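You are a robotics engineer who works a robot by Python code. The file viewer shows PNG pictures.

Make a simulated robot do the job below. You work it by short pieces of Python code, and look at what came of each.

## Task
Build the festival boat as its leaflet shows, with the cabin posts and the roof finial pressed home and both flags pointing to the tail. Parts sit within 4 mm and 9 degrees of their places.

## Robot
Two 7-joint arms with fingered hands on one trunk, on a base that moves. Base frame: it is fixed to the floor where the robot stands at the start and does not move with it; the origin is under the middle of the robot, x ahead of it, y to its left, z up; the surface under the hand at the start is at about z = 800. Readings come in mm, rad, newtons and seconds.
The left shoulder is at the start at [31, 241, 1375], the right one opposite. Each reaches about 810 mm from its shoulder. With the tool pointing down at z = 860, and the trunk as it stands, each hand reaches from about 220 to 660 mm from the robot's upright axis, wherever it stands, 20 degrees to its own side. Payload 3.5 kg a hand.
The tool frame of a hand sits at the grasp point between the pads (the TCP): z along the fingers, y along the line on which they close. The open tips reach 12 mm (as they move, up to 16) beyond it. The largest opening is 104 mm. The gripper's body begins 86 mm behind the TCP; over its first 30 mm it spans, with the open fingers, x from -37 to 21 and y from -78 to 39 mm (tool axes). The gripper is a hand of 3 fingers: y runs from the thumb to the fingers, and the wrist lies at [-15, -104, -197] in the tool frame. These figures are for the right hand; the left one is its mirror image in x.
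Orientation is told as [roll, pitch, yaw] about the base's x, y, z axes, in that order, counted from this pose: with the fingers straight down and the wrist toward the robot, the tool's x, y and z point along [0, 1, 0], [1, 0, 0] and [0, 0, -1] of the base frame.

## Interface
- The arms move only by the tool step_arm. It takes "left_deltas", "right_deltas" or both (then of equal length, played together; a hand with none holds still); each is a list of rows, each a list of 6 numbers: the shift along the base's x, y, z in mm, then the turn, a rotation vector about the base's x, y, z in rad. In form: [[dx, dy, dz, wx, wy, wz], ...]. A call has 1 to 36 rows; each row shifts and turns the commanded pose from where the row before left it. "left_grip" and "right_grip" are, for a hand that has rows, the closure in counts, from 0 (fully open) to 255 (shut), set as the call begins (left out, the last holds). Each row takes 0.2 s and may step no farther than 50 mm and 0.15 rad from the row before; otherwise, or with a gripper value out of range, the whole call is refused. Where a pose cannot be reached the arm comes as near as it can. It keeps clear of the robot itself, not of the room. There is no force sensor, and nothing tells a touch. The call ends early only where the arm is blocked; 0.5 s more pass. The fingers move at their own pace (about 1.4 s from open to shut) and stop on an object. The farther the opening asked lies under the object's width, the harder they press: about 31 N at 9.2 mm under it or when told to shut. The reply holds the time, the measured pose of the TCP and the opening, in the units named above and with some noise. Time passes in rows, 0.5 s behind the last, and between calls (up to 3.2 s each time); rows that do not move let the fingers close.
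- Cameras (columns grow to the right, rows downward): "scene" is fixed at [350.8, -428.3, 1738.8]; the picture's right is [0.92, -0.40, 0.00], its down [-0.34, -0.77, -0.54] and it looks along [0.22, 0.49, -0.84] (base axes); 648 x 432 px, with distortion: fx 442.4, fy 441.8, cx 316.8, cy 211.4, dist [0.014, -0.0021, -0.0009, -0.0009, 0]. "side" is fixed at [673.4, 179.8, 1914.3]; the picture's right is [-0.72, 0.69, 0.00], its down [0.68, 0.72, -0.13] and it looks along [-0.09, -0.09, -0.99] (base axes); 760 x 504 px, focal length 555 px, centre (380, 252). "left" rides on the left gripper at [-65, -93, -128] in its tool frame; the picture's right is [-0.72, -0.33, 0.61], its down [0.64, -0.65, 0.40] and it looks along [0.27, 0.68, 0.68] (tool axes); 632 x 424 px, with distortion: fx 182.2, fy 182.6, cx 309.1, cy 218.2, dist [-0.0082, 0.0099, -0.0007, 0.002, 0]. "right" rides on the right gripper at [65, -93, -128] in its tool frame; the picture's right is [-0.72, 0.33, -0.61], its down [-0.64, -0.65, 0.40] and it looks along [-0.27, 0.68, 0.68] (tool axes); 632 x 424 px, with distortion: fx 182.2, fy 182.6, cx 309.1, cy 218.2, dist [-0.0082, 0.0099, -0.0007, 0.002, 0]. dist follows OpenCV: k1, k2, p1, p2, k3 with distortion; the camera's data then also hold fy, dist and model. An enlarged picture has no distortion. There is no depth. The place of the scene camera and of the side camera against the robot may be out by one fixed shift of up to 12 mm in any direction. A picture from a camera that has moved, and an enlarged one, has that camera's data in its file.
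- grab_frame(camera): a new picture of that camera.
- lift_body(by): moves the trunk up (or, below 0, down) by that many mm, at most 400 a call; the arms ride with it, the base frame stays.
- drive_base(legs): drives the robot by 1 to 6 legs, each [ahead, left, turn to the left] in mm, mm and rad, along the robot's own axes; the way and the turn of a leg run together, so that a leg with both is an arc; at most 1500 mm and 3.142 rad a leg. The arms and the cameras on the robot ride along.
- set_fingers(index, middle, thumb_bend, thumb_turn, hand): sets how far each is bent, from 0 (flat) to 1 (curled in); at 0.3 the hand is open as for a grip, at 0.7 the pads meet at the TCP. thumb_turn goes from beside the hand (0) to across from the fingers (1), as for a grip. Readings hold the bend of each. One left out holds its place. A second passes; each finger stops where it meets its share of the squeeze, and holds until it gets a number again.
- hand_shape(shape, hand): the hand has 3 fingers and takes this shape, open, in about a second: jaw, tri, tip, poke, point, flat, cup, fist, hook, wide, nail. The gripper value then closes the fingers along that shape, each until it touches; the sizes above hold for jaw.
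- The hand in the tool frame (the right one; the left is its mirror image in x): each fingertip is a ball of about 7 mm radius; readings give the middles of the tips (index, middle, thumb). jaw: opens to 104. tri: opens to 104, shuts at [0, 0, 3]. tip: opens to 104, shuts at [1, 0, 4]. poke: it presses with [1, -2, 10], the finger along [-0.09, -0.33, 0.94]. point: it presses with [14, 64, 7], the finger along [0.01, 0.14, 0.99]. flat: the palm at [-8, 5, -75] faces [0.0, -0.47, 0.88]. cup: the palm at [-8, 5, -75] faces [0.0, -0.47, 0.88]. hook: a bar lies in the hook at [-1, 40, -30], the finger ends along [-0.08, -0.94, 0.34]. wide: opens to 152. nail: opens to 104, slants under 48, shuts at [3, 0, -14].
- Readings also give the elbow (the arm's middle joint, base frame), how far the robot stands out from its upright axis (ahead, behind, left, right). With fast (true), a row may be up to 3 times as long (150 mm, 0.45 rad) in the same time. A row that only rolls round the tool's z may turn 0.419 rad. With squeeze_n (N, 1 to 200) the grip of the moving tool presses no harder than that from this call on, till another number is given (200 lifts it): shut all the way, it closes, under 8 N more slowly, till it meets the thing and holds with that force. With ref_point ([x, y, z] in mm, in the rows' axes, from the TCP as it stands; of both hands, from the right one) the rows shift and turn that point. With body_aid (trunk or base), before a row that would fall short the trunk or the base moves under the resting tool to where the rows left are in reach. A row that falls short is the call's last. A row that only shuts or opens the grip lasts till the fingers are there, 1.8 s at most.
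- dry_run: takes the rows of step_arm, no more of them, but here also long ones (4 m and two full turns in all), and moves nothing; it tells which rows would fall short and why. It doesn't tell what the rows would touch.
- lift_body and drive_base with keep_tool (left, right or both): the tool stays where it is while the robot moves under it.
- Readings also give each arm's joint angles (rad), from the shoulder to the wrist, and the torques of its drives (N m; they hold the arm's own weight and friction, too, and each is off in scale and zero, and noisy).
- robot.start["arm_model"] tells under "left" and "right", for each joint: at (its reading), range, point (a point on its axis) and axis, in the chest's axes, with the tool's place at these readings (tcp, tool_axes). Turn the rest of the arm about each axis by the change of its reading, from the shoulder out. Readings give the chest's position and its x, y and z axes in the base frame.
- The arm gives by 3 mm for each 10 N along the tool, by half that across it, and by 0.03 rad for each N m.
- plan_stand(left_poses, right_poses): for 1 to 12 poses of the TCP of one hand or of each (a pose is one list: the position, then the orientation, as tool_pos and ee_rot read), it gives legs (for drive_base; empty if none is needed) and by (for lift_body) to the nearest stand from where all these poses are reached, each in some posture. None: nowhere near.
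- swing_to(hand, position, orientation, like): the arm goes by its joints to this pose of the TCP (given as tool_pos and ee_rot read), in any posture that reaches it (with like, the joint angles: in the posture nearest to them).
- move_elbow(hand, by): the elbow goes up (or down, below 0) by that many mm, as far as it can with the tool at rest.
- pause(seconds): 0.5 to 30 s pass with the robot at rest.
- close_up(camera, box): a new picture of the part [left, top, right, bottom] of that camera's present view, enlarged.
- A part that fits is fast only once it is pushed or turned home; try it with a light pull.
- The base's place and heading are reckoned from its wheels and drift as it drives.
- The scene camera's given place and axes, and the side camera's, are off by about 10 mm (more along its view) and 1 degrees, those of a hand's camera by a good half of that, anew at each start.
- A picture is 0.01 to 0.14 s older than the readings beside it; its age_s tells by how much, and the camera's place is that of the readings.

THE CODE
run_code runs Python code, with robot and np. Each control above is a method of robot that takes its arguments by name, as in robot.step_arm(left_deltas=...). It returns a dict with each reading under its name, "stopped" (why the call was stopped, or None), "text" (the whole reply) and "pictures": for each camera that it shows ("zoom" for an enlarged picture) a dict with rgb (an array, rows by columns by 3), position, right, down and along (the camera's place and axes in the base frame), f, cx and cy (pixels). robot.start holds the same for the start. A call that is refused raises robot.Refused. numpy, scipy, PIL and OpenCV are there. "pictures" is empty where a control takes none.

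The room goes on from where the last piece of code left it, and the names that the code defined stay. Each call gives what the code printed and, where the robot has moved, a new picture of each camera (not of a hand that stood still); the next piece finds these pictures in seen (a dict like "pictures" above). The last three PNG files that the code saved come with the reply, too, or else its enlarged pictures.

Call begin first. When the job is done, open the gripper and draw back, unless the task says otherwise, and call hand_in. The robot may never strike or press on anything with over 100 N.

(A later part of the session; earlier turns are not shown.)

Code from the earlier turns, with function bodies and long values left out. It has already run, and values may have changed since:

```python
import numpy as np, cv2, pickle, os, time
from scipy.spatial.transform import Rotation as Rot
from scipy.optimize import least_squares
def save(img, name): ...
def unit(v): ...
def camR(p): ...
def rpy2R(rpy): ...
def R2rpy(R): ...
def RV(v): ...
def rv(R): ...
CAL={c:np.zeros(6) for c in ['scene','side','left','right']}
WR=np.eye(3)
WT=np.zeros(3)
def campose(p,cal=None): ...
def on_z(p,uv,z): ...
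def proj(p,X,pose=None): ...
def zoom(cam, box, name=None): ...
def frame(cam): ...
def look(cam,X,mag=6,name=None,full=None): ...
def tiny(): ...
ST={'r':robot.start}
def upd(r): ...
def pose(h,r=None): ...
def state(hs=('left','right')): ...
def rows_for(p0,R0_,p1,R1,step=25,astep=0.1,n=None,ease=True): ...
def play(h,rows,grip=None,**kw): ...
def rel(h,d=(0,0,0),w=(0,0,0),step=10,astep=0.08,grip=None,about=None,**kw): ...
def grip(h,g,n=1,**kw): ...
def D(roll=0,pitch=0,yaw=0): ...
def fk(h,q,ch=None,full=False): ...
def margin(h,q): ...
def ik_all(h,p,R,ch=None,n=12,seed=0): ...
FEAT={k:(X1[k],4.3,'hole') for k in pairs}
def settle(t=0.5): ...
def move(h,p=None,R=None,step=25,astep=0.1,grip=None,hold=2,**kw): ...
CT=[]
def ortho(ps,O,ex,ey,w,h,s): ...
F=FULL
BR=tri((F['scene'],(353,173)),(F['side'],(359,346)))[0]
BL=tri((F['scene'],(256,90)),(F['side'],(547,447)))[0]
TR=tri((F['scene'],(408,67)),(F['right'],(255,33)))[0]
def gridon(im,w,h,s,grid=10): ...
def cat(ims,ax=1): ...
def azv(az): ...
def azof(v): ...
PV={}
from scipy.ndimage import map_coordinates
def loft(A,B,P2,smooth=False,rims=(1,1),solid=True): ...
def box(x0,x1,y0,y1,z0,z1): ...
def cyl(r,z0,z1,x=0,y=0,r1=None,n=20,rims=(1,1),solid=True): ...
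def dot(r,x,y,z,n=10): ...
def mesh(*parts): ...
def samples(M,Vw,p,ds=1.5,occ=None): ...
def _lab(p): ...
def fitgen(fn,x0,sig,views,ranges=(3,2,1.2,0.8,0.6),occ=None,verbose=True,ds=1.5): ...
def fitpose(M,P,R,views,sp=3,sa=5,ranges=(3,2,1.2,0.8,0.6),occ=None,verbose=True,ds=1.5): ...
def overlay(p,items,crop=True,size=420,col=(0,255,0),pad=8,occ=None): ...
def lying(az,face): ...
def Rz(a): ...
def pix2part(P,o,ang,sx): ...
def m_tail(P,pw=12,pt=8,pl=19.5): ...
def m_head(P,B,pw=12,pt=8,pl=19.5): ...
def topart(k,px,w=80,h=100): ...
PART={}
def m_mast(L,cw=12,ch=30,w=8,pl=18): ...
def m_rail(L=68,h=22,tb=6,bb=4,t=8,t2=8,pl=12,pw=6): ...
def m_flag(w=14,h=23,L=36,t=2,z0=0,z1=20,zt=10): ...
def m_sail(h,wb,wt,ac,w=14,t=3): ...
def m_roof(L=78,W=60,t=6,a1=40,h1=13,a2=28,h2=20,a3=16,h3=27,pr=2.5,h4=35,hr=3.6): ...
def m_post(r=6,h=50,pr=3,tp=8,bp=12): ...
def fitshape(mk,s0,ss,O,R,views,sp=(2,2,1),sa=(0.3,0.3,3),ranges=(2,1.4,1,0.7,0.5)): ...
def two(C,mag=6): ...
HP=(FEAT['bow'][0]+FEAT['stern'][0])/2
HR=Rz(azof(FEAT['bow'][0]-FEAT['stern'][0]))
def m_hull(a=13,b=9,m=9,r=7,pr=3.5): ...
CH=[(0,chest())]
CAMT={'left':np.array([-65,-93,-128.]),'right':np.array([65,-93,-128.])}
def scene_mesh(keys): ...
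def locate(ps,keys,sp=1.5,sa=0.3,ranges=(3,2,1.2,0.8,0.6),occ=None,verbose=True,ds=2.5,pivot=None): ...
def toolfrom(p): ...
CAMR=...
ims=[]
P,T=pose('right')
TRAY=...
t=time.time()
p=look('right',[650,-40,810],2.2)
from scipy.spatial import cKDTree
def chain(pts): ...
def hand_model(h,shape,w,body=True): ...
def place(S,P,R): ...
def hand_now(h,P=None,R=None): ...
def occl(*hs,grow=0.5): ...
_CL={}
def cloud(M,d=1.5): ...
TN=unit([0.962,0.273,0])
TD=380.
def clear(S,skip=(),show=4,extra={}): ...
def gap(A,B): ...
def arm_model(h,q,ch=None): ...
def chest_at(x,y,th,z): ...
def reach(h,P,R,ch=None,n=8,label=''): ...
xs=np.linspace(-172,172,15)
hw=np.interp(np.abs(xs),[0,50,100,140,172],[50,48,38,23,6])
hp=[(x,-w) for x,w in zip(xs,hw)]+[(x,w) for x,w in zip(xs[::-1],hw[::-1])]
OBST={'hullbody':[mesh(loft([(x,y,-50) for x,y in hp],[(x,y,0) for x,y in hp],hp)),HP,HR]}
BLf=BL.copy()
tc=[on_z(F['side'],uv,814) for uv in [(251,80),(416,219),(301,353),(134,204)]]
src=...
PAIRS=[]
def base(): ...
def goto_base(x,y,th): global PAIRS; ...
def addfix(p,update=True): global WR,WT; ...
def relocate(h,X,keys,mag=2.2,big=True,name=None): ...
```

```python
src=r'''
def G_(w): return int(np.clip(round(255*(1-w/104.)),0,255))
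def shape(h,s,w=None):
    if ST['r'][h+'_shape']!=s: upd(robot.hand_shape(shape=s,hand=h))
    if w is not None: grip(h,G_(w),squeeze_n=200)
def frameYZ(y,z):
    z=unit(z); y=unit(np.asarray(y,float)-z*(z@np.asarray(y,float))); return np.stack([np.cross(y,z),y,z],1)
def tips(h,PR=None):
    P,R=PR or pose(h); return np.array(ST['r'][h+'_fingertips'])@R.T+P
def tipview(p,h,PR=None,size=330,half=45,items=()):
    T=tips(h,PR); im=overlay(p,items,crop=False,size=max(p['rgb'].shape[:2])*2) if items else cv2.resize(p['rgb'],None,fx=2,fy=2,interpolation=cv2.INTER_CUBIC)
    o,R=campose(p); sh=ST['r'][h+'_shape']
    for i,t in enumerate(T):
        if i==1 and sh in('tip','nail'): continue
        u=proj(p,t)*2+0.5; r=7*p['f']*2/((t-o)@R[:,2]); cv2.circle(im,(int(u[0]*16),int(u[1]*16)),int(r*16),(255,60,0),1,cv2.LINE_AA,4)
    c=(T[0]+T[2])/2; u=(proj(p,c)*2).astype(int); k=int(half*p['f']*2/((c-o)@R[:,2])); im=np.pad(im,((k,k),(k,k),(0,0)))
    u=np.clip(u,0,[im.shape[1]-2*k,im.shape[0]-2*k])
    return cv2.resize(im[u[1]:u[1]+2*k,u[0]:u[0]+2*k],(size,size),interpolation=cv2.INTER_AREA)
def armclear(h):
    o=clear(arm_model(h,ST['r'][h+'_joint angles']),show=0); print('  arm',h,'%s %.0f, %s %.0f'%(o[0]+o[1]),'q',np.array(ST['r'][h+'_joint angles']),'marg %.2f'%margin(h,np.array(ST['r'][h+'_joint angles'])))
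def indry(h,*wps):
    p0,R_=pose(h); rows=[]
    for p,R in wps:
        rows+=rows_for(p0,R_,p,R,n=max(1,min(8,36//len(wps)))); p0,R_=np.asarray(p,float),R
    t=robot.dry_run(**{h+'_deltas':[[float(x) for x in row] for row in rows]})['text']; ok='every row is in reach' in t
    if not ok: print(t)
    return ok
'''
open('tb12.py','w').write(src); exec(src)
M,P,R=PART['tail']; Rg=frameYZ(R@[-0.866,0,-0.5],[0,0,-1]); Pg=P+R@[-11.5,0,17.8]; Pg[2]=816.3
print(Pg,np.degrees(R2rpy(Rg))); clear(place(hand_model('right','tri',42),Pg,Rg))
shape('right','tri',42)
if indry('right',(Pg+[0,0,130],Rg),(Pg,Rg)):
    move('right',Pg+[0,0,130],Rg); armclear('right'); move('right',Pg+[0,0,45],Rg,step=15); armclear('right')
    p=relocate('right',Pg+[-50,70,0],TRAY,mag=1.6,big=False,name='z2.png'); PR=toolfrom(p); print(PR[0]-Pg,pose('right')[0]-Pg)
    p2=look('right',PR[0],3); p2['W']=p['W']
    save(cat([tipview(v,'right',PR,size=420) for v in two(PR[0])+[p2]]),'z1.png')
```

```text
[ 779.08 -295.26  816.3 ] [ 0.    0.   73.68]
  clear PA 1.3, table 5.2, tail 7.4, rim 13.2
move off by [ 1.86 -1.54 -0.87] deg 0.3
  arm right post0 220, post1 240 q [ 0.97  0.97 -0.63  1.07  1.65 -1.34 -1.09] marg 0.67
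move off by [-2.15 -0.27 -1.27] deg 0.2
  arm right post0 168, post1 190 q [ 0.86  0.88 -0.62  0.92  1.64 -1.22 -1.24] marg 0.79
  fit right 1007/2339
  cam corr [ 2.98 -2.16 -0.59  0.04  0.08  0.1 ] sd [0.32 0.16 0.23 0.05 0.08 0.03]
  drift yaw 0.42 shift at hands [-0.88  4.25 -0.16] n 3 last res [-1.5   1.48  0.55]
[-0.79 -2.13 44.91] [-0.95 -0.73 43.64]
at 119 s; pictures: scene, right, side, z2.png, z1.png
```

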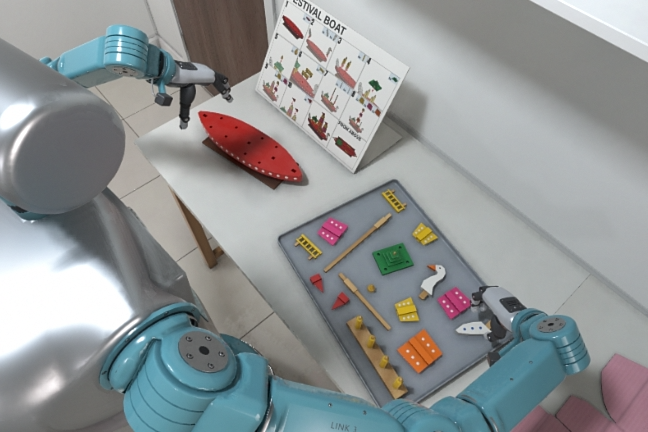

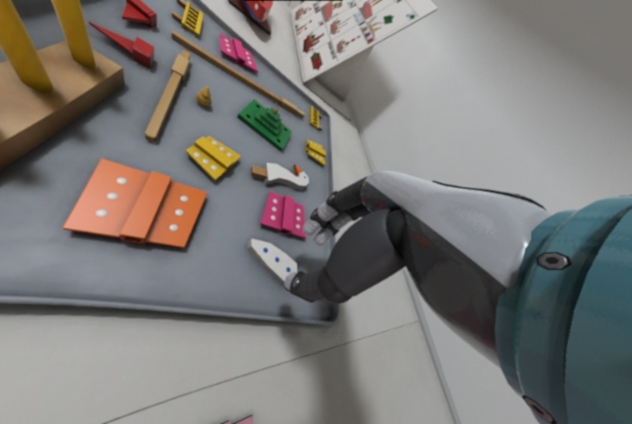

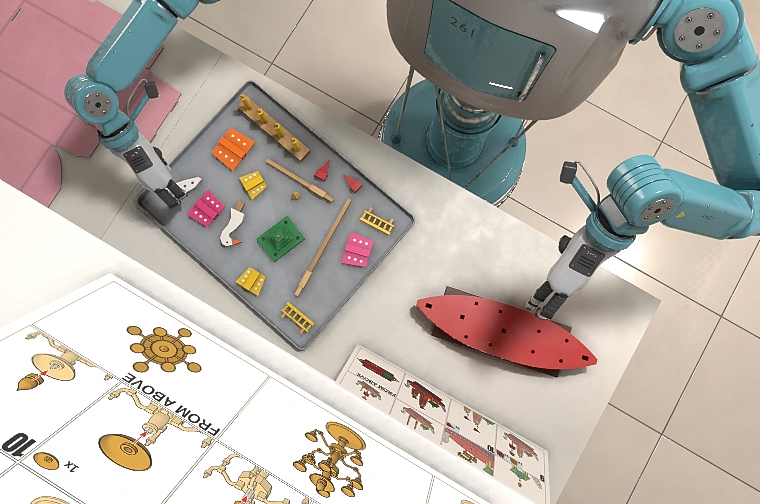

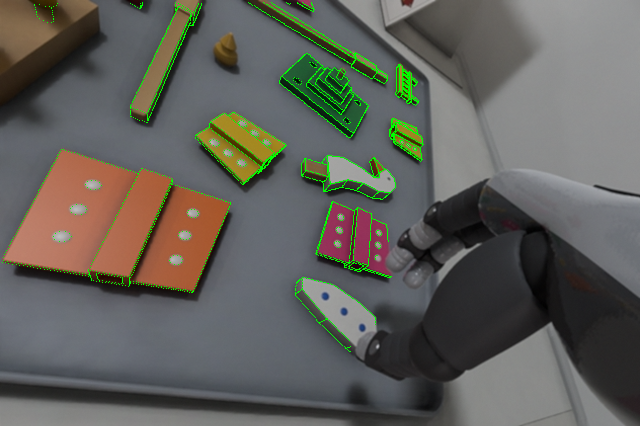

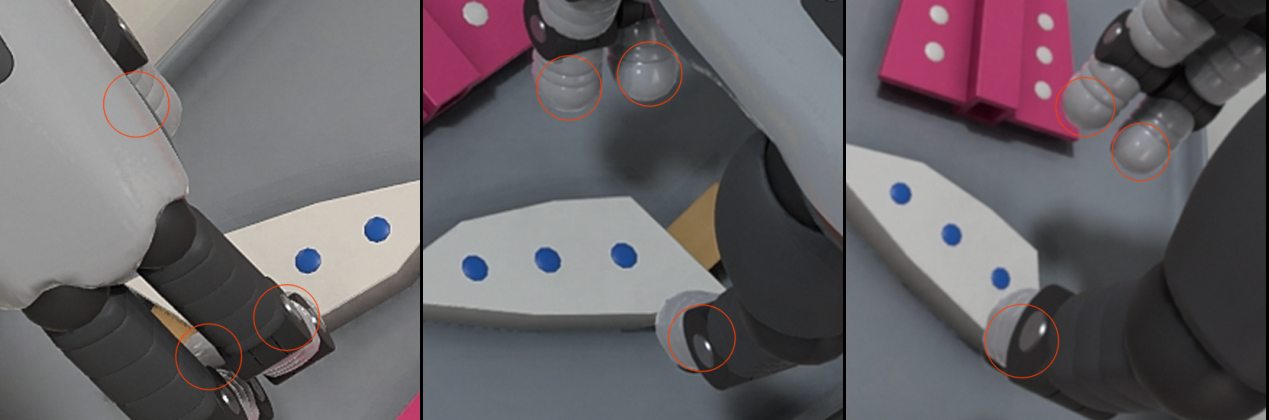

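```python
src=r'''
def visible(h,keys,f=None):
    f=f or frame(h); M=scene_mesh(keys); I,t=samples(M,M[0],f,4,occl(grow=2)); E=M[1]
    return f,M[0][E[I,0]]*(1-t[:,None])+M[0][E[I,1]]*t[:,None]
def autoloc(h,keys,name=None,verbose=True,sp=2,maxd=520):
    f,X=visible(h,keys); o,R=campose(f); X=X[np.linalg.norm(X-o,axis=1)<maxd]
    if len(X)<25: print('  too little to see',len(X)); return None
    uv=proj(f,X); lo,hi=np.percentile(uv,2,axis=0)-6,np.percentile(uv,98,axis=0)+6; mag=np.clip(min(632/(hi[0]-lo[0]),424/(hi[1]-lo[1])),1.7,4)
    w=np.array([632,424])/mag/2; c=np.clip((lo+hi)/2 if mag>1.7 else np.median(uv,0),w,[632,424]-w); p=zoom(h,np.r_[c-w,c+w]); oc=occl(grow=2)
    locate([p],keys,sp=sp,sa=0.3,ranges=(3,2,1.2,0.7),occ=oc,verbose=verbose); p['r']=ST['r']
    if name: save(overlay(p,[PART[k] for k in keys],crop=False,size=640,occ=oc),name)
    return p
'''
open('tb13.py','w').write(src); exec(src)
HE=[]
def hepose(h,P,R):
    P=np.array(P,float)
    if not indry(h,(P,R)): return
    move(h,P,R); settle(0.6); p=autoloc(h,TRAY+['hull'])
    if p is not None: HE.append((h,campose(p),ST['r'],{k:p[k] for k in('position','right','down','along')}))
rel('right',[0,0,90],step=20)
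for P,a in [([740,-230,970],(0,0,110)),([700,-200,970],(0,0,60)),([660,-130,970],(0,0,0)),([690,-150,980],(0,0,-60)),([690,-100,980],(-35,0,0)),([690,-130,980],(0,-40,20)),([680,-160,990],(30,10,30)),([660,-120,990],(0,-60,70)),([690,-180,980],(0,20,70))]:
    hepose('right',P,D(*a))
armclear('right'); tiny()
```

```text
fit right 1553/3077
  cam corr [ 1.33 -2.46 -0.33  0.05  0.01 -0.04] sd [0.37 0.21 0.21 0.04 0.07 0.02]
  fit right 1328/3121
  cam corr [ 0.45 -1.82 -0.4  -0.06  0.12  0.02] sd [0.3  0.25 0.26 0.05 0.06 0.02]
  fit right 1174/2593
  cam corr [ 0.54  1.15 -0.34 -0.    0.09 -0.09] sd [0.43 0.34 0.26 0.06 0.08 0.02]
move off by [-1.44 -0.04 -2.16] deg 0.2
  fit right 1230/2303
  cam corr [ 0.51  1.45  0.57  0.12  0.03 -0.07] sd [0.51 0.39 0.19 0.07 0.09 0.02]
  fit right 1014/2274
  cam corr [-0.47  0.34  0.7   0.06  0.07 -0.08] sd [0.46 0.22 0.35 0.06 0.09 0.03]
  fit right 1014/1664
  cam corr [ 2.52  0.7  -0.77 -0.1   0.12  0.  ] sd [0.24 0.36 0.35 0.05 0.07 0.05]
  fit right 1323/2826
  cam corr [-0.56  0.2  -0.35 -0.04  0.05  0.04] sd [0.47 0.36 0.22 0.06 0.08 0.02]
  fit right 875/1518
  cam corr [ 1.36  1.97 -1.06 -0.23  0.09 -0.09] sd [0.38 0.35 0.35 0.07 0.05 0.06]
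  fit right 1451/3090
  cam corr [ 2.57 -0.46  1.04  0.    0.03 -0.02] sd [0.4  0.36 0.23 0.06 0.07 0.02]
  arm right post0 234, post1 245 q [ 1.19  0.94 -0.99  1.65  1.38 -1.48 -0.26] marg 0.53
at 151 s; pictures: scene, right, side, t.png
```

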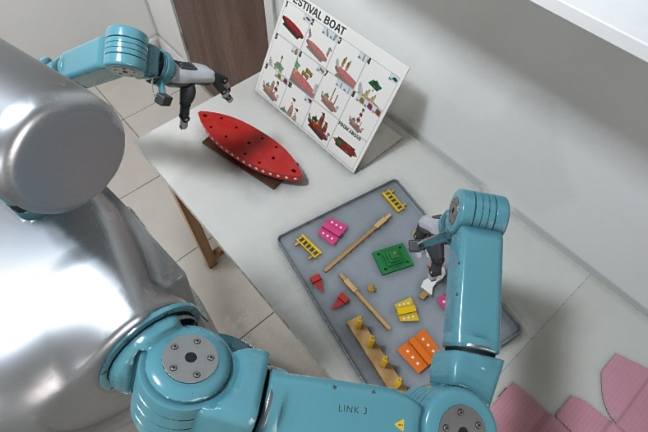

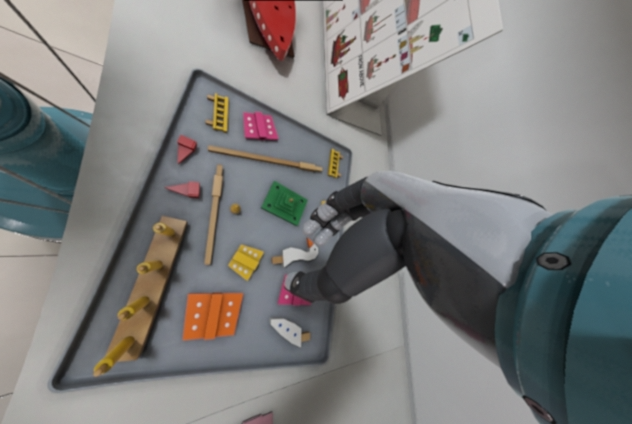

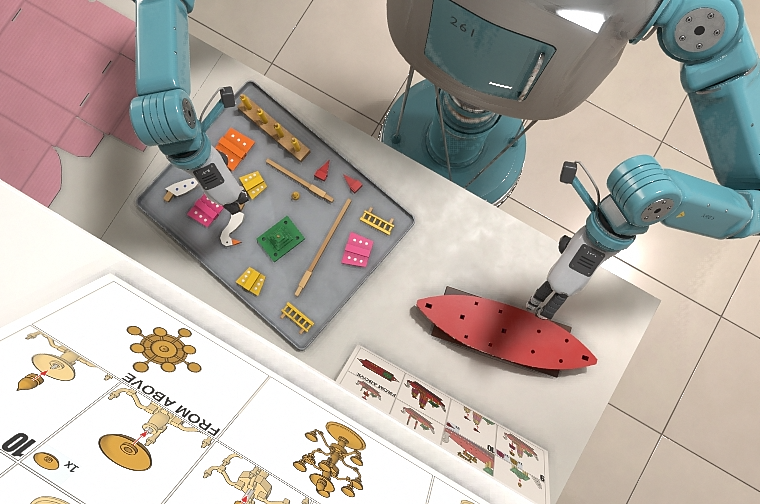

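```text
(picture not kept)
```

```python
move('right',[660,-330,1010],D(0,0,30))
for P,a in [([500,330,1000],(0,0,20)),([520,330,990],(0,0,70)),([520,230,990],(0,0,-30)),([560,100,980],(0,0,-80)),([560,120,990],(0,-45,-60)),([540,250,990],(35,0,0)),([520,250,990],(0,-35,30)),([540,170,990],(-30,10,-30)),([500,330,990],(0,15,30))]:
    hepose('left',P,D(*a))
armclear('left')
def solve_he(HE):
    def f(x,split=False):
        out=[]; Q=Rz(x[0]); t=x[1:4]; det=[]
        for h,(o,Rc),r,pf in HE:
            i=4 if h=='left' else 13; c=x[i:i+6]; ct=x[i+6:i+9]; Rn=camR(pf); T=rpy2R(r[h+'_ee_rot'])
            e1=Q@(np.array(pf['position'])+Rn@c[3:])+t-o; e2=np.degrees(rv(Q@Rn@RV(c[:3])@Rc.T))
            Tt=Rc@RV(c[:3]).T@CAMR[h].T; e3=Q@np.array(r[h+'_tool_pos'])+t-(o-Rc@c[3:]-Tt@(CAMT[h]+ct))
            out+=[e1/0.8,e2/0.1,e3/0.8]; det.append(np.r_[e1,e2,e3])
        for h,i in(('left',4),('right',13)): out+=[(x[i+3:i+6]-CAL[h][3:])/2,x[i+6:i+9]/0.3]
        out.append([x[3]/1.5])
        return np.array(det) if split else np.concatenate(out)
    s=least_squares(f,np.r_[azof(WR[:,0]),WT,CAL['left'],0,0,0,CAL['right'],0,0,0],x_scale='jac'); sd=np.sqrt(np.diag(np.linalg.inv(s.jac.T@s.jac)))
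    print(f(s.x,True)); print('W',s.x[:4],sd[:4]); print('left',np.degrees(s.x[4:7]),s.x[7:13],sd[7:10]); print('right',np.degrees(s.x[13:16]),s.x[16:22],sd[16:19]); return s.x
print(CAL['left'][3:],CAL['right'][3:],azof(WR[:,0]),WT); xh=solve_he(HE); tiny()
```

```text
fit left 488/868
  cam corr [-0.43  0.71  0.04 -0.01  0.04 -0.14] sd [0.44 0.6  0.61 0.1  0.08 0.04]
move off by [2.54 0.66 1.64] deg 0.6
  fit left 103/108
  cam corr [-0.47  0.22  0.42  0.05  0.05 -0.02] sd [1.11 0.91 0.72 0.2  0.23 0.1 ]
move off by [-1.11 -2.07 -0.96] deg 0.3
  fit left 1352/3458
  cam corr [ 0.77  1.91 -0.49 -0.03  0.12 -0.  ] sd [0.28 0.26 0.43 0.04 0.05 0.02]
  fit left 1252/2286
  cam corr [ 1.6   2.56  0.25  0.05 -0.12 -0.07] sd [0.45 0.27 0.52 0.06 0.08 0.02]
  fit left 1713/3304
  cam corr [ 1.15  2.04 -1.55  0.01 -0.04 -0.04] sd [0.18 0.17 0.27 0.03 0.04 0.02]
  fit left 234/458
  cam corr [0.36 0.29 0.95 0.13 0.09 0.02] sd [0.33 0.82 0.58 0.15 0.1  0.06]
move off by [-1.58  0.82 -1.76] deg 0.3
  fit left 136/263
  cam corr [0.35 0.65 0.14 0.11 0.07 0.  ] sd [0.99 1.32 1.28 0.2  0.17 0.15]
  fit left 1678/2581
  cam corr [ 0.    1.83  1.01  0.   -0.08 -0.04] sd [0.32 0.26 0.48 0.05 0.05 0.02]
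move off by [1.32 2.3  0.24] deg 0.4
  fit left 460/720
  cam corr [-0.9   0.38  1.23  0.01 -0.1  -0.17] sd [0.43 0.8  0.57 0.13 0.07 0.04]
  arm left hullbody 299, table 307 q [ 1.25  0.88 -1.12  1.91  1.01 -1.59  1.08] marg 0.42
[1.82 3.87 1.06] [ 1.74 -0.4  -1.04] 0.419660608323256 [-1.05 -0.19 -0.16]
[[ 0.26  1.71  0.06 -0.15 -0.03  0.02 -0.14 -0.23 -0.68]
 [ 0.11  1.2   0.12 -0.02 -0.06 -0.05  0.18 -0.55  0.48]
 [-0.59 -0.69  0.08  0.01  0.    0.07  0.6   0.63  0.17]
 [ 0.08  0.08 -0.84 -0.03  0.    0.05  0.29  0.64 -0.08]
 [ 0.45 -0.4  -0.81 -0.05 -0.    0.    0.25 -0.4  -0.42]
 [-1.67 -0.35 -0.09  0.08 -0.02 -0.02  0.07  0.62  1.32]
 [ 0.33 -0.04  0.43  0.01  0.03 -0.02 -0.34 -0.86  0.42]
 [-0.12 -1.36  0.17  0.15 -0.04  0.08  1.44 -0.08 -0.68]
 [-1.88 -0.49 -0.83 -0.09  0.01 -0.    0.62  0.22 -0.11]
 [ 0.17 -0.13  0.26  0.04 -0.02  0.07 -1.69  0.74 -0.06]
 [ 0.66 -0.84 -0.14 -0.04 -0.01 -0.06  0.8   0.44  0.51]
 [-0.41 -0.19  0.78  0.07 -0.13 -0.07 -0.1   0.12 -0.09]
 [ 0.02 -0.6   0.04 -0.04  0.08 -0.01 -0.06  0.7  -0.12]
 [ 0.28 -0.6   0.96  0.04 -0.02  0.01 -0.34 -0.15 -0.37]
 [-0.51  0.9  -0.25 -0.09 -0.05 -0.08  0.82 -0.09  1.46]
 [-0.23 -0.1  -0.59 -0.06 -0.03 -0.04  0.3  -0.22 -0.21]
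 [ 0.17 -0.29 -0.73  0.01  0.05 -0.04 -0.77 -0.27 -0.02]
 [ 0.61 -0.09 -0.57  0.01  0.11  0.08  0.33  1.    0.27]]
W [0.41 0.17 0.37 0.48] [0.03 0.18 0.4  0.29]
left [-0.19  0.12  0.76] [ 2.04  5.31  0.51 -0.15  0.11  0.15] [0.31 0.28 0.29]
right [ 0.3  -0.53 -0.3 ] [ 0.77  0.79 -1.29  0.11 -0.03  0.01] [0.3  0.27 0.28]
at 183 s; pictures: scene, right, left, side, t.png
```

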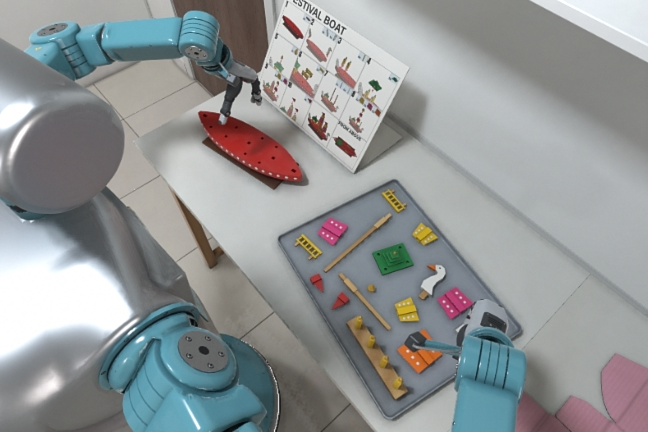

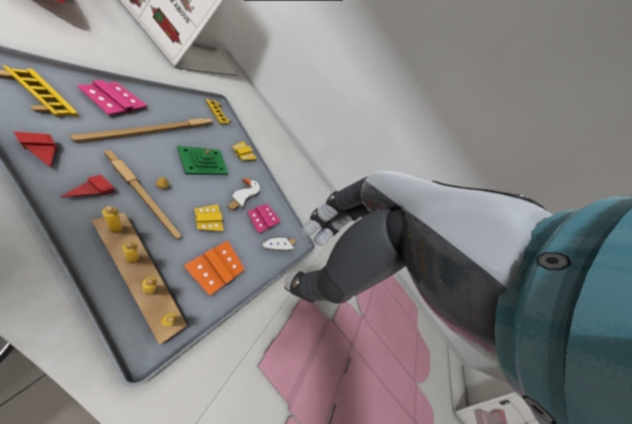

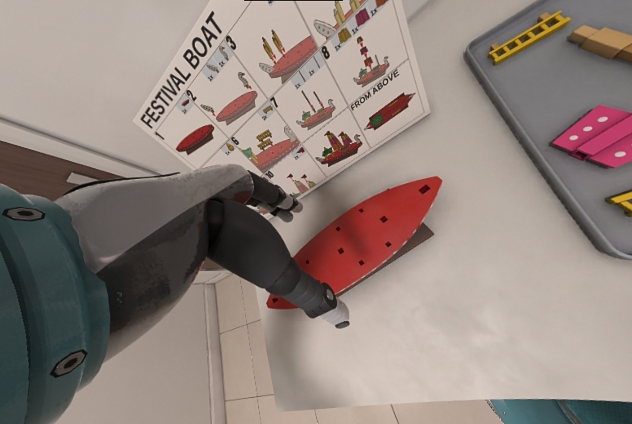

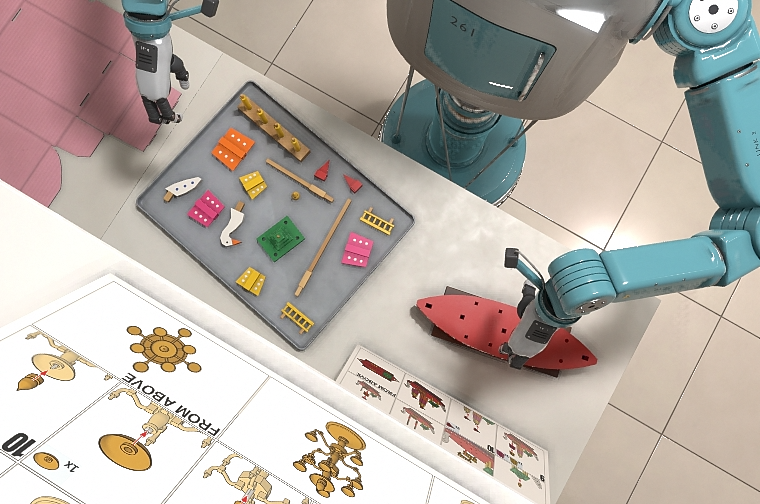

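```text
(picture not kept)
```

```python
WR=Rz(xh[0]); WT=xh[1:4].copy(); CAL['left']=xh[4:10].copy(); CAL['right']=xh[13:19].copy(); CAMT['left']=CAMT['left']+xh[10:13]; CAMT['right']=CAMT['right']+xh[19:22]; PAIRS=[]
s=open('tb11.py').read().replace("x[3]/0.4","(x[3]-0.48)/0.2"); open('tb11.py','w').write(s); exec(s)
src=r'''
def dump(): pickle.dump(dict(CAL=CAL,FEAT=FEAT,PART=PART,CAMT=CAMT,CAMR=CAMR,WR=WR,WT=WT,OBST=OBST,CH=CH),open('cal.pkl','wb'))
def truepose(h,keys,name=None,verbose=False):
    p=autoloc(h,keys,name,verbose,sp=0.8); P0,R0_=pose(h)
    if p is None: return (P0,R0_),None
    P,R=toolfrom(p); print('  located-read',P-P0); return (0.75*P+0.25*P0,R),p
def relto(h,PR,P,R=None,step=6,hold=1,**kw):
    "move by the difference between the believed pose PR and the target"
    d=np.asarray(P,float)-PR[0]; w=np.zeros(3) if R is None else rv(R@PR[1].T)
    n=max(1,int(np.ceil(max(np.linalg.norm(d)/step,np.linalg.norm(w)/0.06))))
    return play(h,[list(np.r_[WR.T@d,WR.T@w]/n)]*n+[[0]*6]*hold,**kw)
def others(k): return [x for x in TRAY if x!=k]
'''
open('tb14.py','w').write(src); exec(src); dump()
move('left',[470,300,1030],D(0,0,0))
shape('right','tri',38); clear(hand_now('right',Pg,Rg))
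move('right',Pg+[0,0,90],Rg); move('right',Pg+[0,0,22],Rg,step=12); settle()
PR,p=truepose('right',TRAY); print(PR[0]-Pg,np.degrees(rv(PR[1]@Rg.T)))
relto('right',PR,Pg+[0,0,14],Rg); rel('right',[0,0,-12.5],step=4); settle()
PR,p=truepose('right',TRAY); print(PR[0]-Pg,np.degrees(rv(PR[1]@Rg.T)))
p2=look('right',PR[0],3); p2['W']=p['W']
save(cat([tipview(v,'right',PR,size=420) for v in two(PR[0])+[p2]]),'z1.png')
```

```text
clear PA 2.9, tail 4.5, table 5.2, rim 15.3
  located-read [ 1.54 -0.05 -1.24]
[-0.52 -0.75 20.94] [0.23 0.12 0.  ]
  located-read [-0.54 -0.46 -0.26]
[2.11 0.47 2.38] [-0.06 -0.35 -0.01]
at 193 s; pictures: scene, right, left, side, z1.png
```

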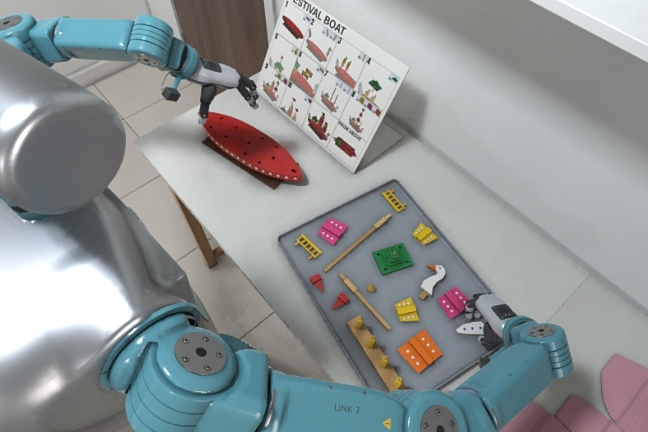

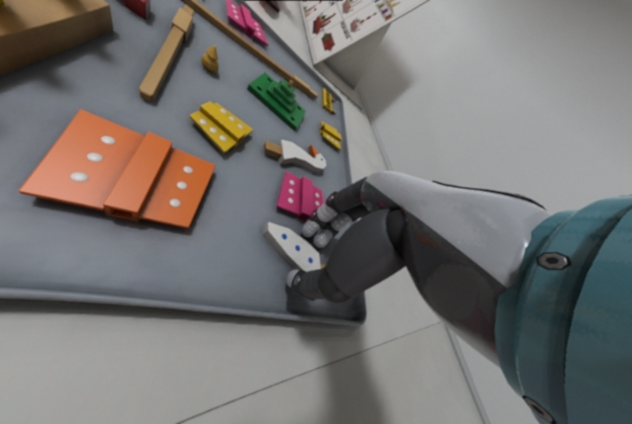

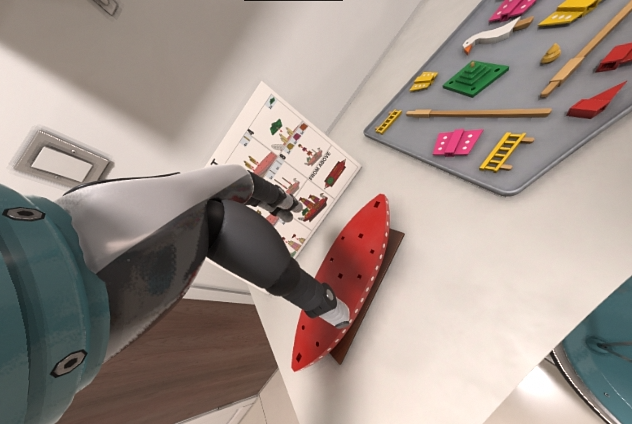

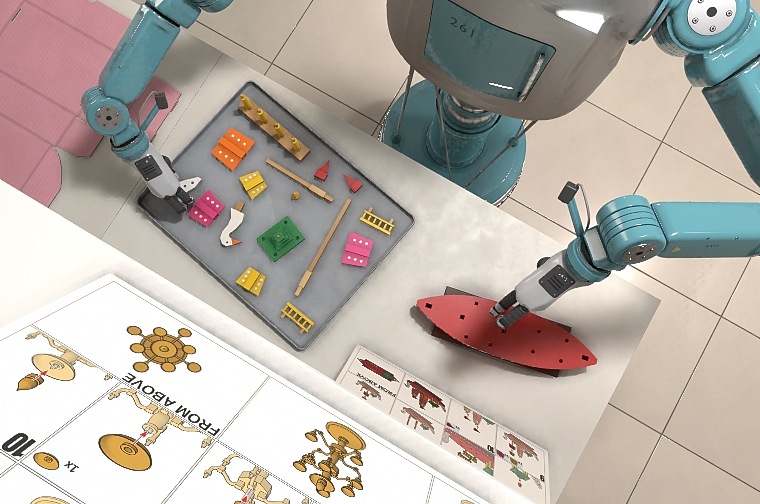

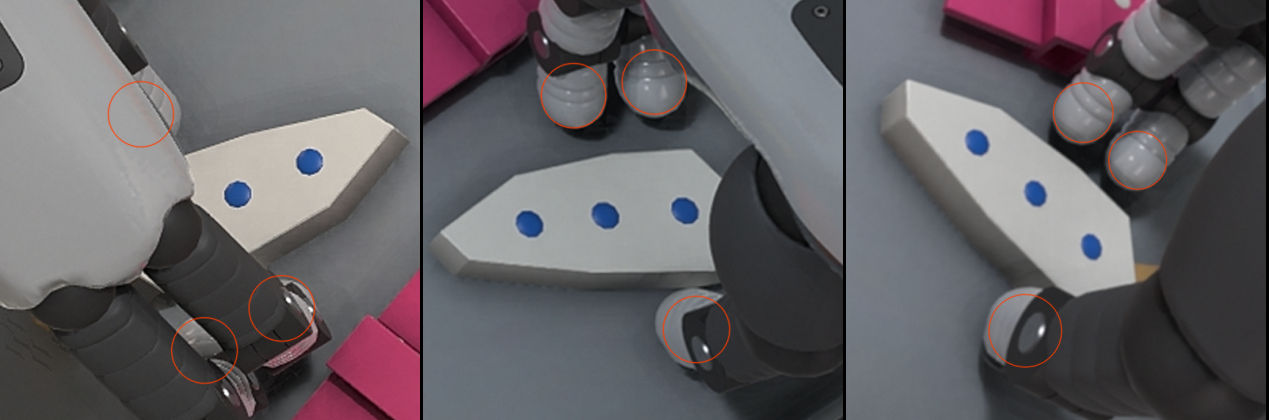

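```python
src=r'''
HELD={}
def attach(h,k,PR=None):
    P,R=PR or pose(h); M,p,r=PART[k]; HELD[h]=[k,R.T@(p-P),R.T@r]
def heldpose(h,PR=None):
    P,R=PR or pose(h); k,p,r=HELD[h]; return P+R@p,R@r
def toolfor(h,P,R):
    k,p,r=HELD[h]; Rt=R@r.T; return np.asarray(P,float)-Rt@p,Rt
def allocc(grow=0.5): return occl(grow=grow)+[(s[:3],s[3]-12) for h in('left','right') for s in arm_model(h,ST['r'][h+'_joint angles'])]
def inhand(h,mag=4,sp=2,sa=5,ranges=(3,2,1.2,0.8,0.6),cams=('side','scene'),name='z1.png',fmag=6,size=400):
    "measures the held part: joint fit of the part's pose and of each hand camera's small pose error"
    k=HELD[h][0]; M=PART[k][0]; P,R=heldpose(h); C=P+R@M[0].mean(0); oc=allocc()
    own=look(h,C,mag); vs=[look(c,C,fmag) for c in cams]
    P,R=fitpose(M,P,R,[own]+vs,sp,sa,ranges,oc)
    fx=[v for v in vs if v['cam'] in('side','scene')]
    for it in range(2):
        PART[k]=[M,P,R]
        for v in [own]+[v for v in vs if v['cam'] in('left','right')]: locate([v],[k],sp=0.6,sa=0.1,ranges=(1.2,0.7),occ=oc,verbose=False,ds=1.5)
        P,R=fitpose(M,P,R,[own]+vs,1,2,(1,0.6),oc,verbose=(it==1))
    PART[k]=[M,P,R]; PR=toolfrom(own); old=HELD[h]; attach(h,k,PR)
    print('  in hand',HELD[h][1],'change',HELD[h][1]-old[1],np.degrees(rv(HELD[h][2]@old[2].T)),'tool-read',PR[0]-pose(h)[0])
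    if name: save(cat([overlay(v,[PART[k]],size=size,occ=oc,pad=14) for v in [own]+vs]),name)
    return PR
'''
open('tb15.py','w').write(src); exec(src)
relto('right',PR,Pg,Rg); r=grip('right',255,n=3,squeeze_n=12); print(r['right_gripper_width'],r['right_fingertips'])
attach('right','tail'); rel('right',[0,0,16],step=4); r=rel('right',[0,0,60],step=12); settle(); print(r['right_gripper_width'],r['right_fingertips'])
inhand('right')
```

```text
23.4 [[8.1, 15.8, 4.2], [-9.0, 15.9, 4.9], [0.3, -21.7, 3.2]]
22.0 [[8.1, 15.8, 4.2], [-8.6, 15.8, 2.7], [-0.6, -20.3, 3.0]]
  fit right 13/125, side 33/98, scene 4/135
  moved [-0.79 -0.23  1.36  2.1   2.53  1.35] sd [0.68 0.49 0.99 2.58 2.38 1.12]
  fit right 11/126, side 41/101, scene 9/135
  moved [-0.28 -0.07 -0.03 -0.06 -0.19 -0.01] sd [0.53 0.38 0.71 1.63 1.71 0.91]
  in hand [-21.1    0.89   5.98] change [ 1.29  0.84 -0.13] [-1.37  3.06 -1.48] tool-read [-0.11 -1.01  0.25]
at 197 s; pictures: scene, right, side, z1.png
```

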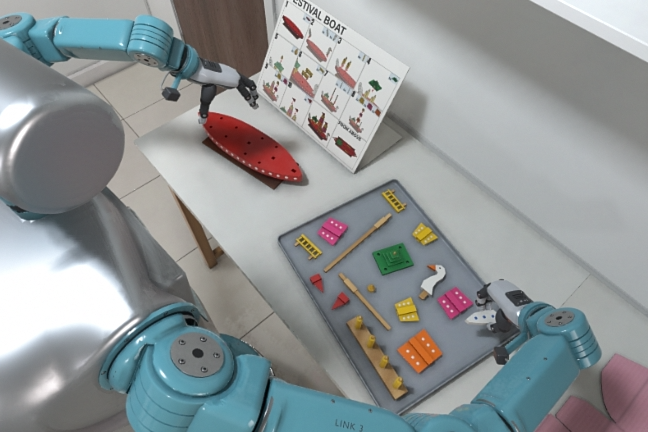

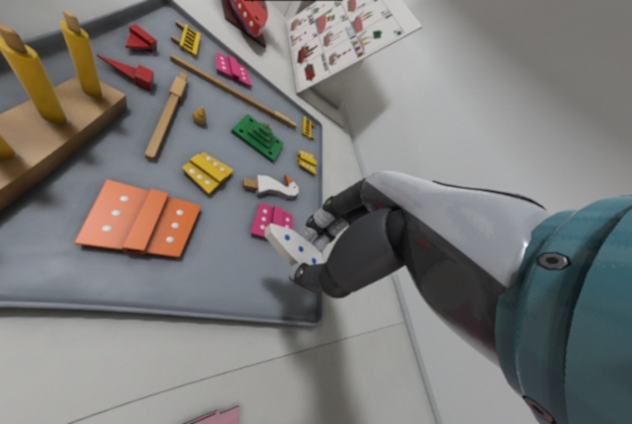

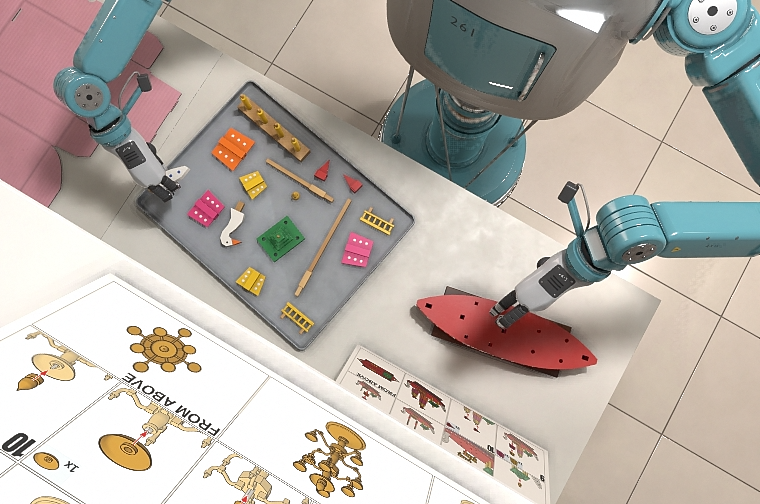

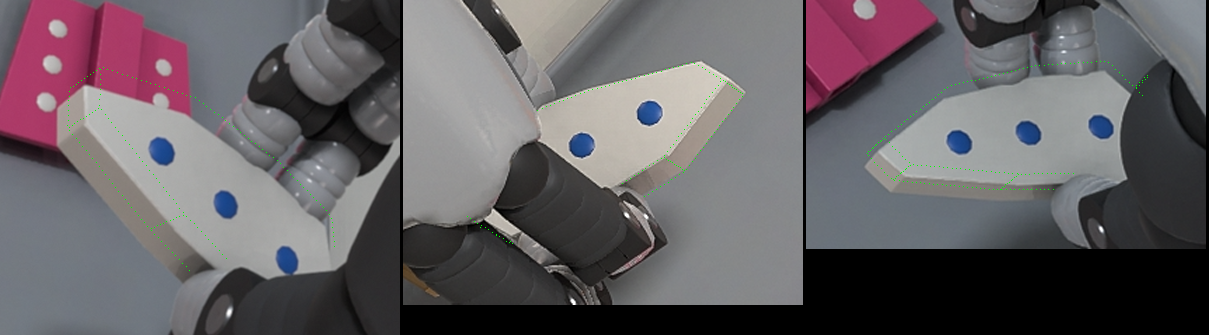

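```python
src=r'''
def _tens(p,ppm,smm):
    key=('T',round(smm,2))
    if key not in p:
        l=_lab(p); gx=cv2.Sobel(l,cv2.CV_32F,1,0)/8; gy=cv2.Sobel(l,cv2.CV_32F,0,1)/8
        xx,xy,yy=(gx*gx).sum(2),(gx*gy).sum(2),(gy*gy).sum(2); m=np.sqrt(xx+yy)+1e-6; s=np.tanh(m/3)**1.5/(m*m)
        p[key]=cv2.GaussianBlur(np.dstack([(xx-yy)*s,2*xy*s]).astype(np.float32),(0,0),max(0.7,smm*ppm))
    return p[key]
def search(M,P,R,views,sp,sa,occ,seed=0,N=900):
    rs=np.random.RandomState(seed); V=M[0];E=M[1]; c=V.mean(0); C=P+R@c; Vw=V@R.T+P; D_=[]
    for p in views:
        I,t=samples(M,Vw,p,2.0,occ)
        if len(I)<3: continue
        a,b=Vw[E[I,0]],Vw[E[I,1]]; X=a+(b-a)*t[:,None]; cp=campose(p); tg=proj(p,X+(b-a)*0.01,cp)-proj(p,X,cp); an=2*np.arctan2(tg[:,0],-tg[:,1])
        D_.append((p,cp,X-C,np.cos(an),np.sin(an),p['f']/((C-cp[0])@cp[1][:,2])))
    s0=np.r_[np.broadcast_to(sp,3),np.broadcast_to(sa,3)].astype(float)
    def score(x,smm):
        Q=Rot.from_rotvec(np.radians(x[:,3:])).as_matrix(); s=0; n=0
        for p,cp,X,ca,sa_,ppm in D_:
            Y=np.einsum('kij,nj->kni',Q,X)+C+x[:,None,:3]; uv=np.round(proj(p,Y.reshape(-1,3),cp)).astype(int); T=_tens(p,ppm,smm)
            g=T[np.clip(uv[:,1],0,T.shape[0]-1),np.clip(uv[:,0],0,T.shape[1]-1)].reshape(len(x),-1,2); s=s+(g[...,0]*ca+g[...,1]*sa_).sum(1); n+=len(ca)
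        return s/n*(1-0.008*((x/s0)**2).sum(1))
    x=rs.randn(N*3,6)*s0
    for it,smm in enumerate([1.2,1.2,1.2,0.7,0.7,0.7,0.7,0.35,0.35,0.35,0.35]):
        s=score(x,smm); k=max(10,int(80*0.82**it)); el=x[np.argsort(-s)[:k]]; j=rs.randint(k,size=(3,N))
        x=np.vstack([el,el[j[0]]+0.4*(el[j[1]]-el[j[2]])*(rs.rand(N,1)<0.6)+rs.randn(N,6)*s0*0.3*0.75**it])
    s=score(x,0.35); b=x[s.argmax()]; R2=RV(np.radians(b[3:]))@R
    return C+b[:3]-R2@c,R2,s.max(),b
def findpose(M,P,R,views,sp=3,sa=5,occ=None,n=2,verbose=True):
    o=max([search(M,P,R,views,sp,sa,occ,i) for i in range(n)],key=lambda x:x[2])
    if verbose: print('  search %.2f'%o[2],o[3])
    return fitpose(M,o[0],o[1],views,np.minimum(sp,1.5),np.minimum(sa,3),(1.2,0.8,0.6),occ,verbose=False)
'''
open('tb16.py','w').write(src); exec(src)
s=open('tb15.py').read().replace("P,R=fitpose(M,P,R,[own]+vs,sp,sa,ranges,oc)","P,R=findpose(M,P,R,[own]+vs,sp,sa,oc)").replace("HELD={}","HELD=globals().get('HELD',{})"); open('tb15.py','w').write(s); exec(s)
dp=pix2part([(139.5,239),(174,180),(204.5,120)],(119,288),4.8,-1)+[-0.5,0.3]
def addparts(M,*parts): return mesh((M[0],[tuple(e) for e in M[1]],[tuple(t) for t in M[2]]),*parts)
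print(dp)
M0,P0,R0_=pickle.load(open('cal.pkl','rb'))['PART']['tail']
def fn(x):
    M=addparts(M0,*[dot(2.8,a,y,b) for a,b in dp+x.reshape(3,2) for y in(-6.4,6.4)]); return M,M[0]@R0_.T+P0
x,sd=fitgen(fn,np.zeros(6),np.ones(6),list(PV['tail'][:2]),(1.2,0.7)); print(x); PART['tail'][0]=fn(x)[0]
M0,P0,R0_=PART['head']; ep=pix2part([(771,52)],(819.5,314),1,-1)
def fn(x):
    M=addparts(M0,*[dot(1.9,a,y,b) for a,b in ep+x for y in(-6.3,6.3)]); return M,M[0]@R0_.T+P0
x,sd=fitgen(fn,np.zeros(2),np.ones(2),list(PV['head'][:2]),(1.2,0.7)); print(x); PART['head'][0]=fn(x)[0]
t=time.time(); inhand('right',sp=3,sa=7); print(time.time()-t)
```

```text
[[ -6.63  12.08]
 [-16.46  26.05]
 [-25.31  40.36]]
  fit side 197/263, scene 209/276
[-0.04 -0.12 -0.   -0.02 -0.01 -0.11]
  fit side 215/346, scene 256/387
[-0.17  0.17]
  search 0.52 [-0.27 -2.94 -2.67 -2.28 -3.13 -0.36]
  fit right 129/149, side 89/129, scene 142/160
  moved [-0.04  0.02  0.02  0.12 -0.02  0.01] sd [0.15 0.16 0.25 0.88 0.66 0.39]
  in hand [-21.88  -1.34   7.  ] change [-0.78 -2.23  1.02] [ 0.72 -3.42  0.47] tool-read [-0.8  -0.59  0.15]
10.30878734588623
at 197 s; pictures: z1.png
```

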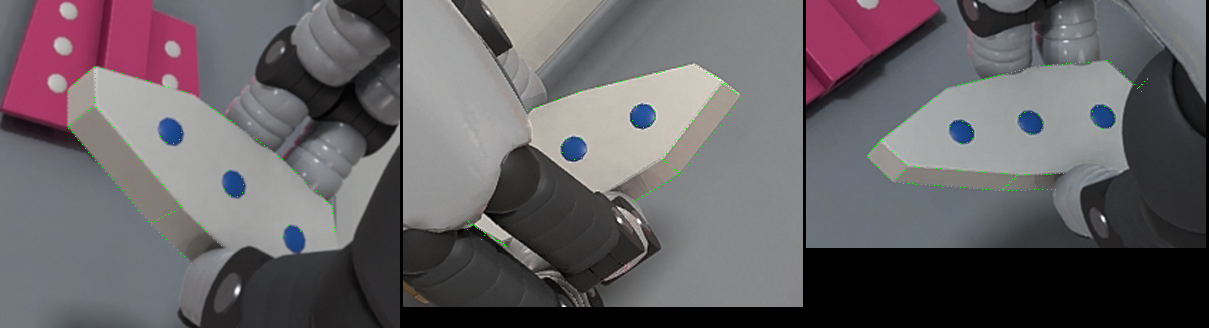

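```python
Rp=Rz(-50-90); Pp=np.array([590,10,960.])
PA_,RA_=toolfor('right',Pp,Rp)
gB=np.array([-21,0,34+3.3]); RgB=frameYZ([0,1,0],[0,0,-1])   # left grip in part frame
PB_,RB_=Pp+Rp@gB,Rp@RgB
A=hand_now('right',PA_,RA_)
for w in(30,12): print(w,'gap',[round(gap(A,place(hand_model('left','tri',w),PB_+[0,0,dz],RB_)),1) for dz in(0,10,30,60)])
clear(A); print(np.degrees(R2rpy(RB_)))
rel('right',[0,0,80],step=20)
if indry('right',(PA_,RA_)) and indry('left',(PB_+[0,0,70],RB_),(PB_,RB_)):
    move('right',PA_,RA_,astep=0.08); armclear('right'); shape('left','tri',30)
    move('left',PB_+[0,0,60],RB_); settle(); armclear('left')
    inhand('right',sp=1.5,sa=2,cams=('side','scene','left'))
```

```text
30 gap [np.float64(5.1), np.float64(8.5), np.float64(22.2), np.float64(48.8)]
12 gap [np.float64(3.0), np.float64(7.8), np.float64(23.0), np.float64(49.7)]
  clear roof 103.2, tail 114.7, post3 117.5, post2 121.5
[  0.   0. -50.]
  arm right post1 109, post2 112 q [ 0.81  0.83 -1.03  1.56  2.31 -0.73  0.57] marg 0.55
move off by [ 1.05 -2.28  0.68] deg 0.4
  arm left hullbody 282, table 317 q [ 1.45  0.17 -1.19  1.52  1.29 -1.24  0.04] marg 0.57
  search 0.45 [-0.08 -1.27 -0.17  0.82  1.07  0.78]
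  fit right 128/144, scene 145/213, left 145/225
  moved [ 0.   -0.   -0.04  0.03 -0.05 -0.03] sd [0.13 0.13 0.19 0.35 0.37 0.51]
  in hand [-22.5   -2.06   6.38] change [-0.62 -0.72 -0.62] [1.14 0.79 0.44] tool-read [-0.06  0.07  0.05]
at 211 s; pictures: scene, right, left, side, z1.png
```

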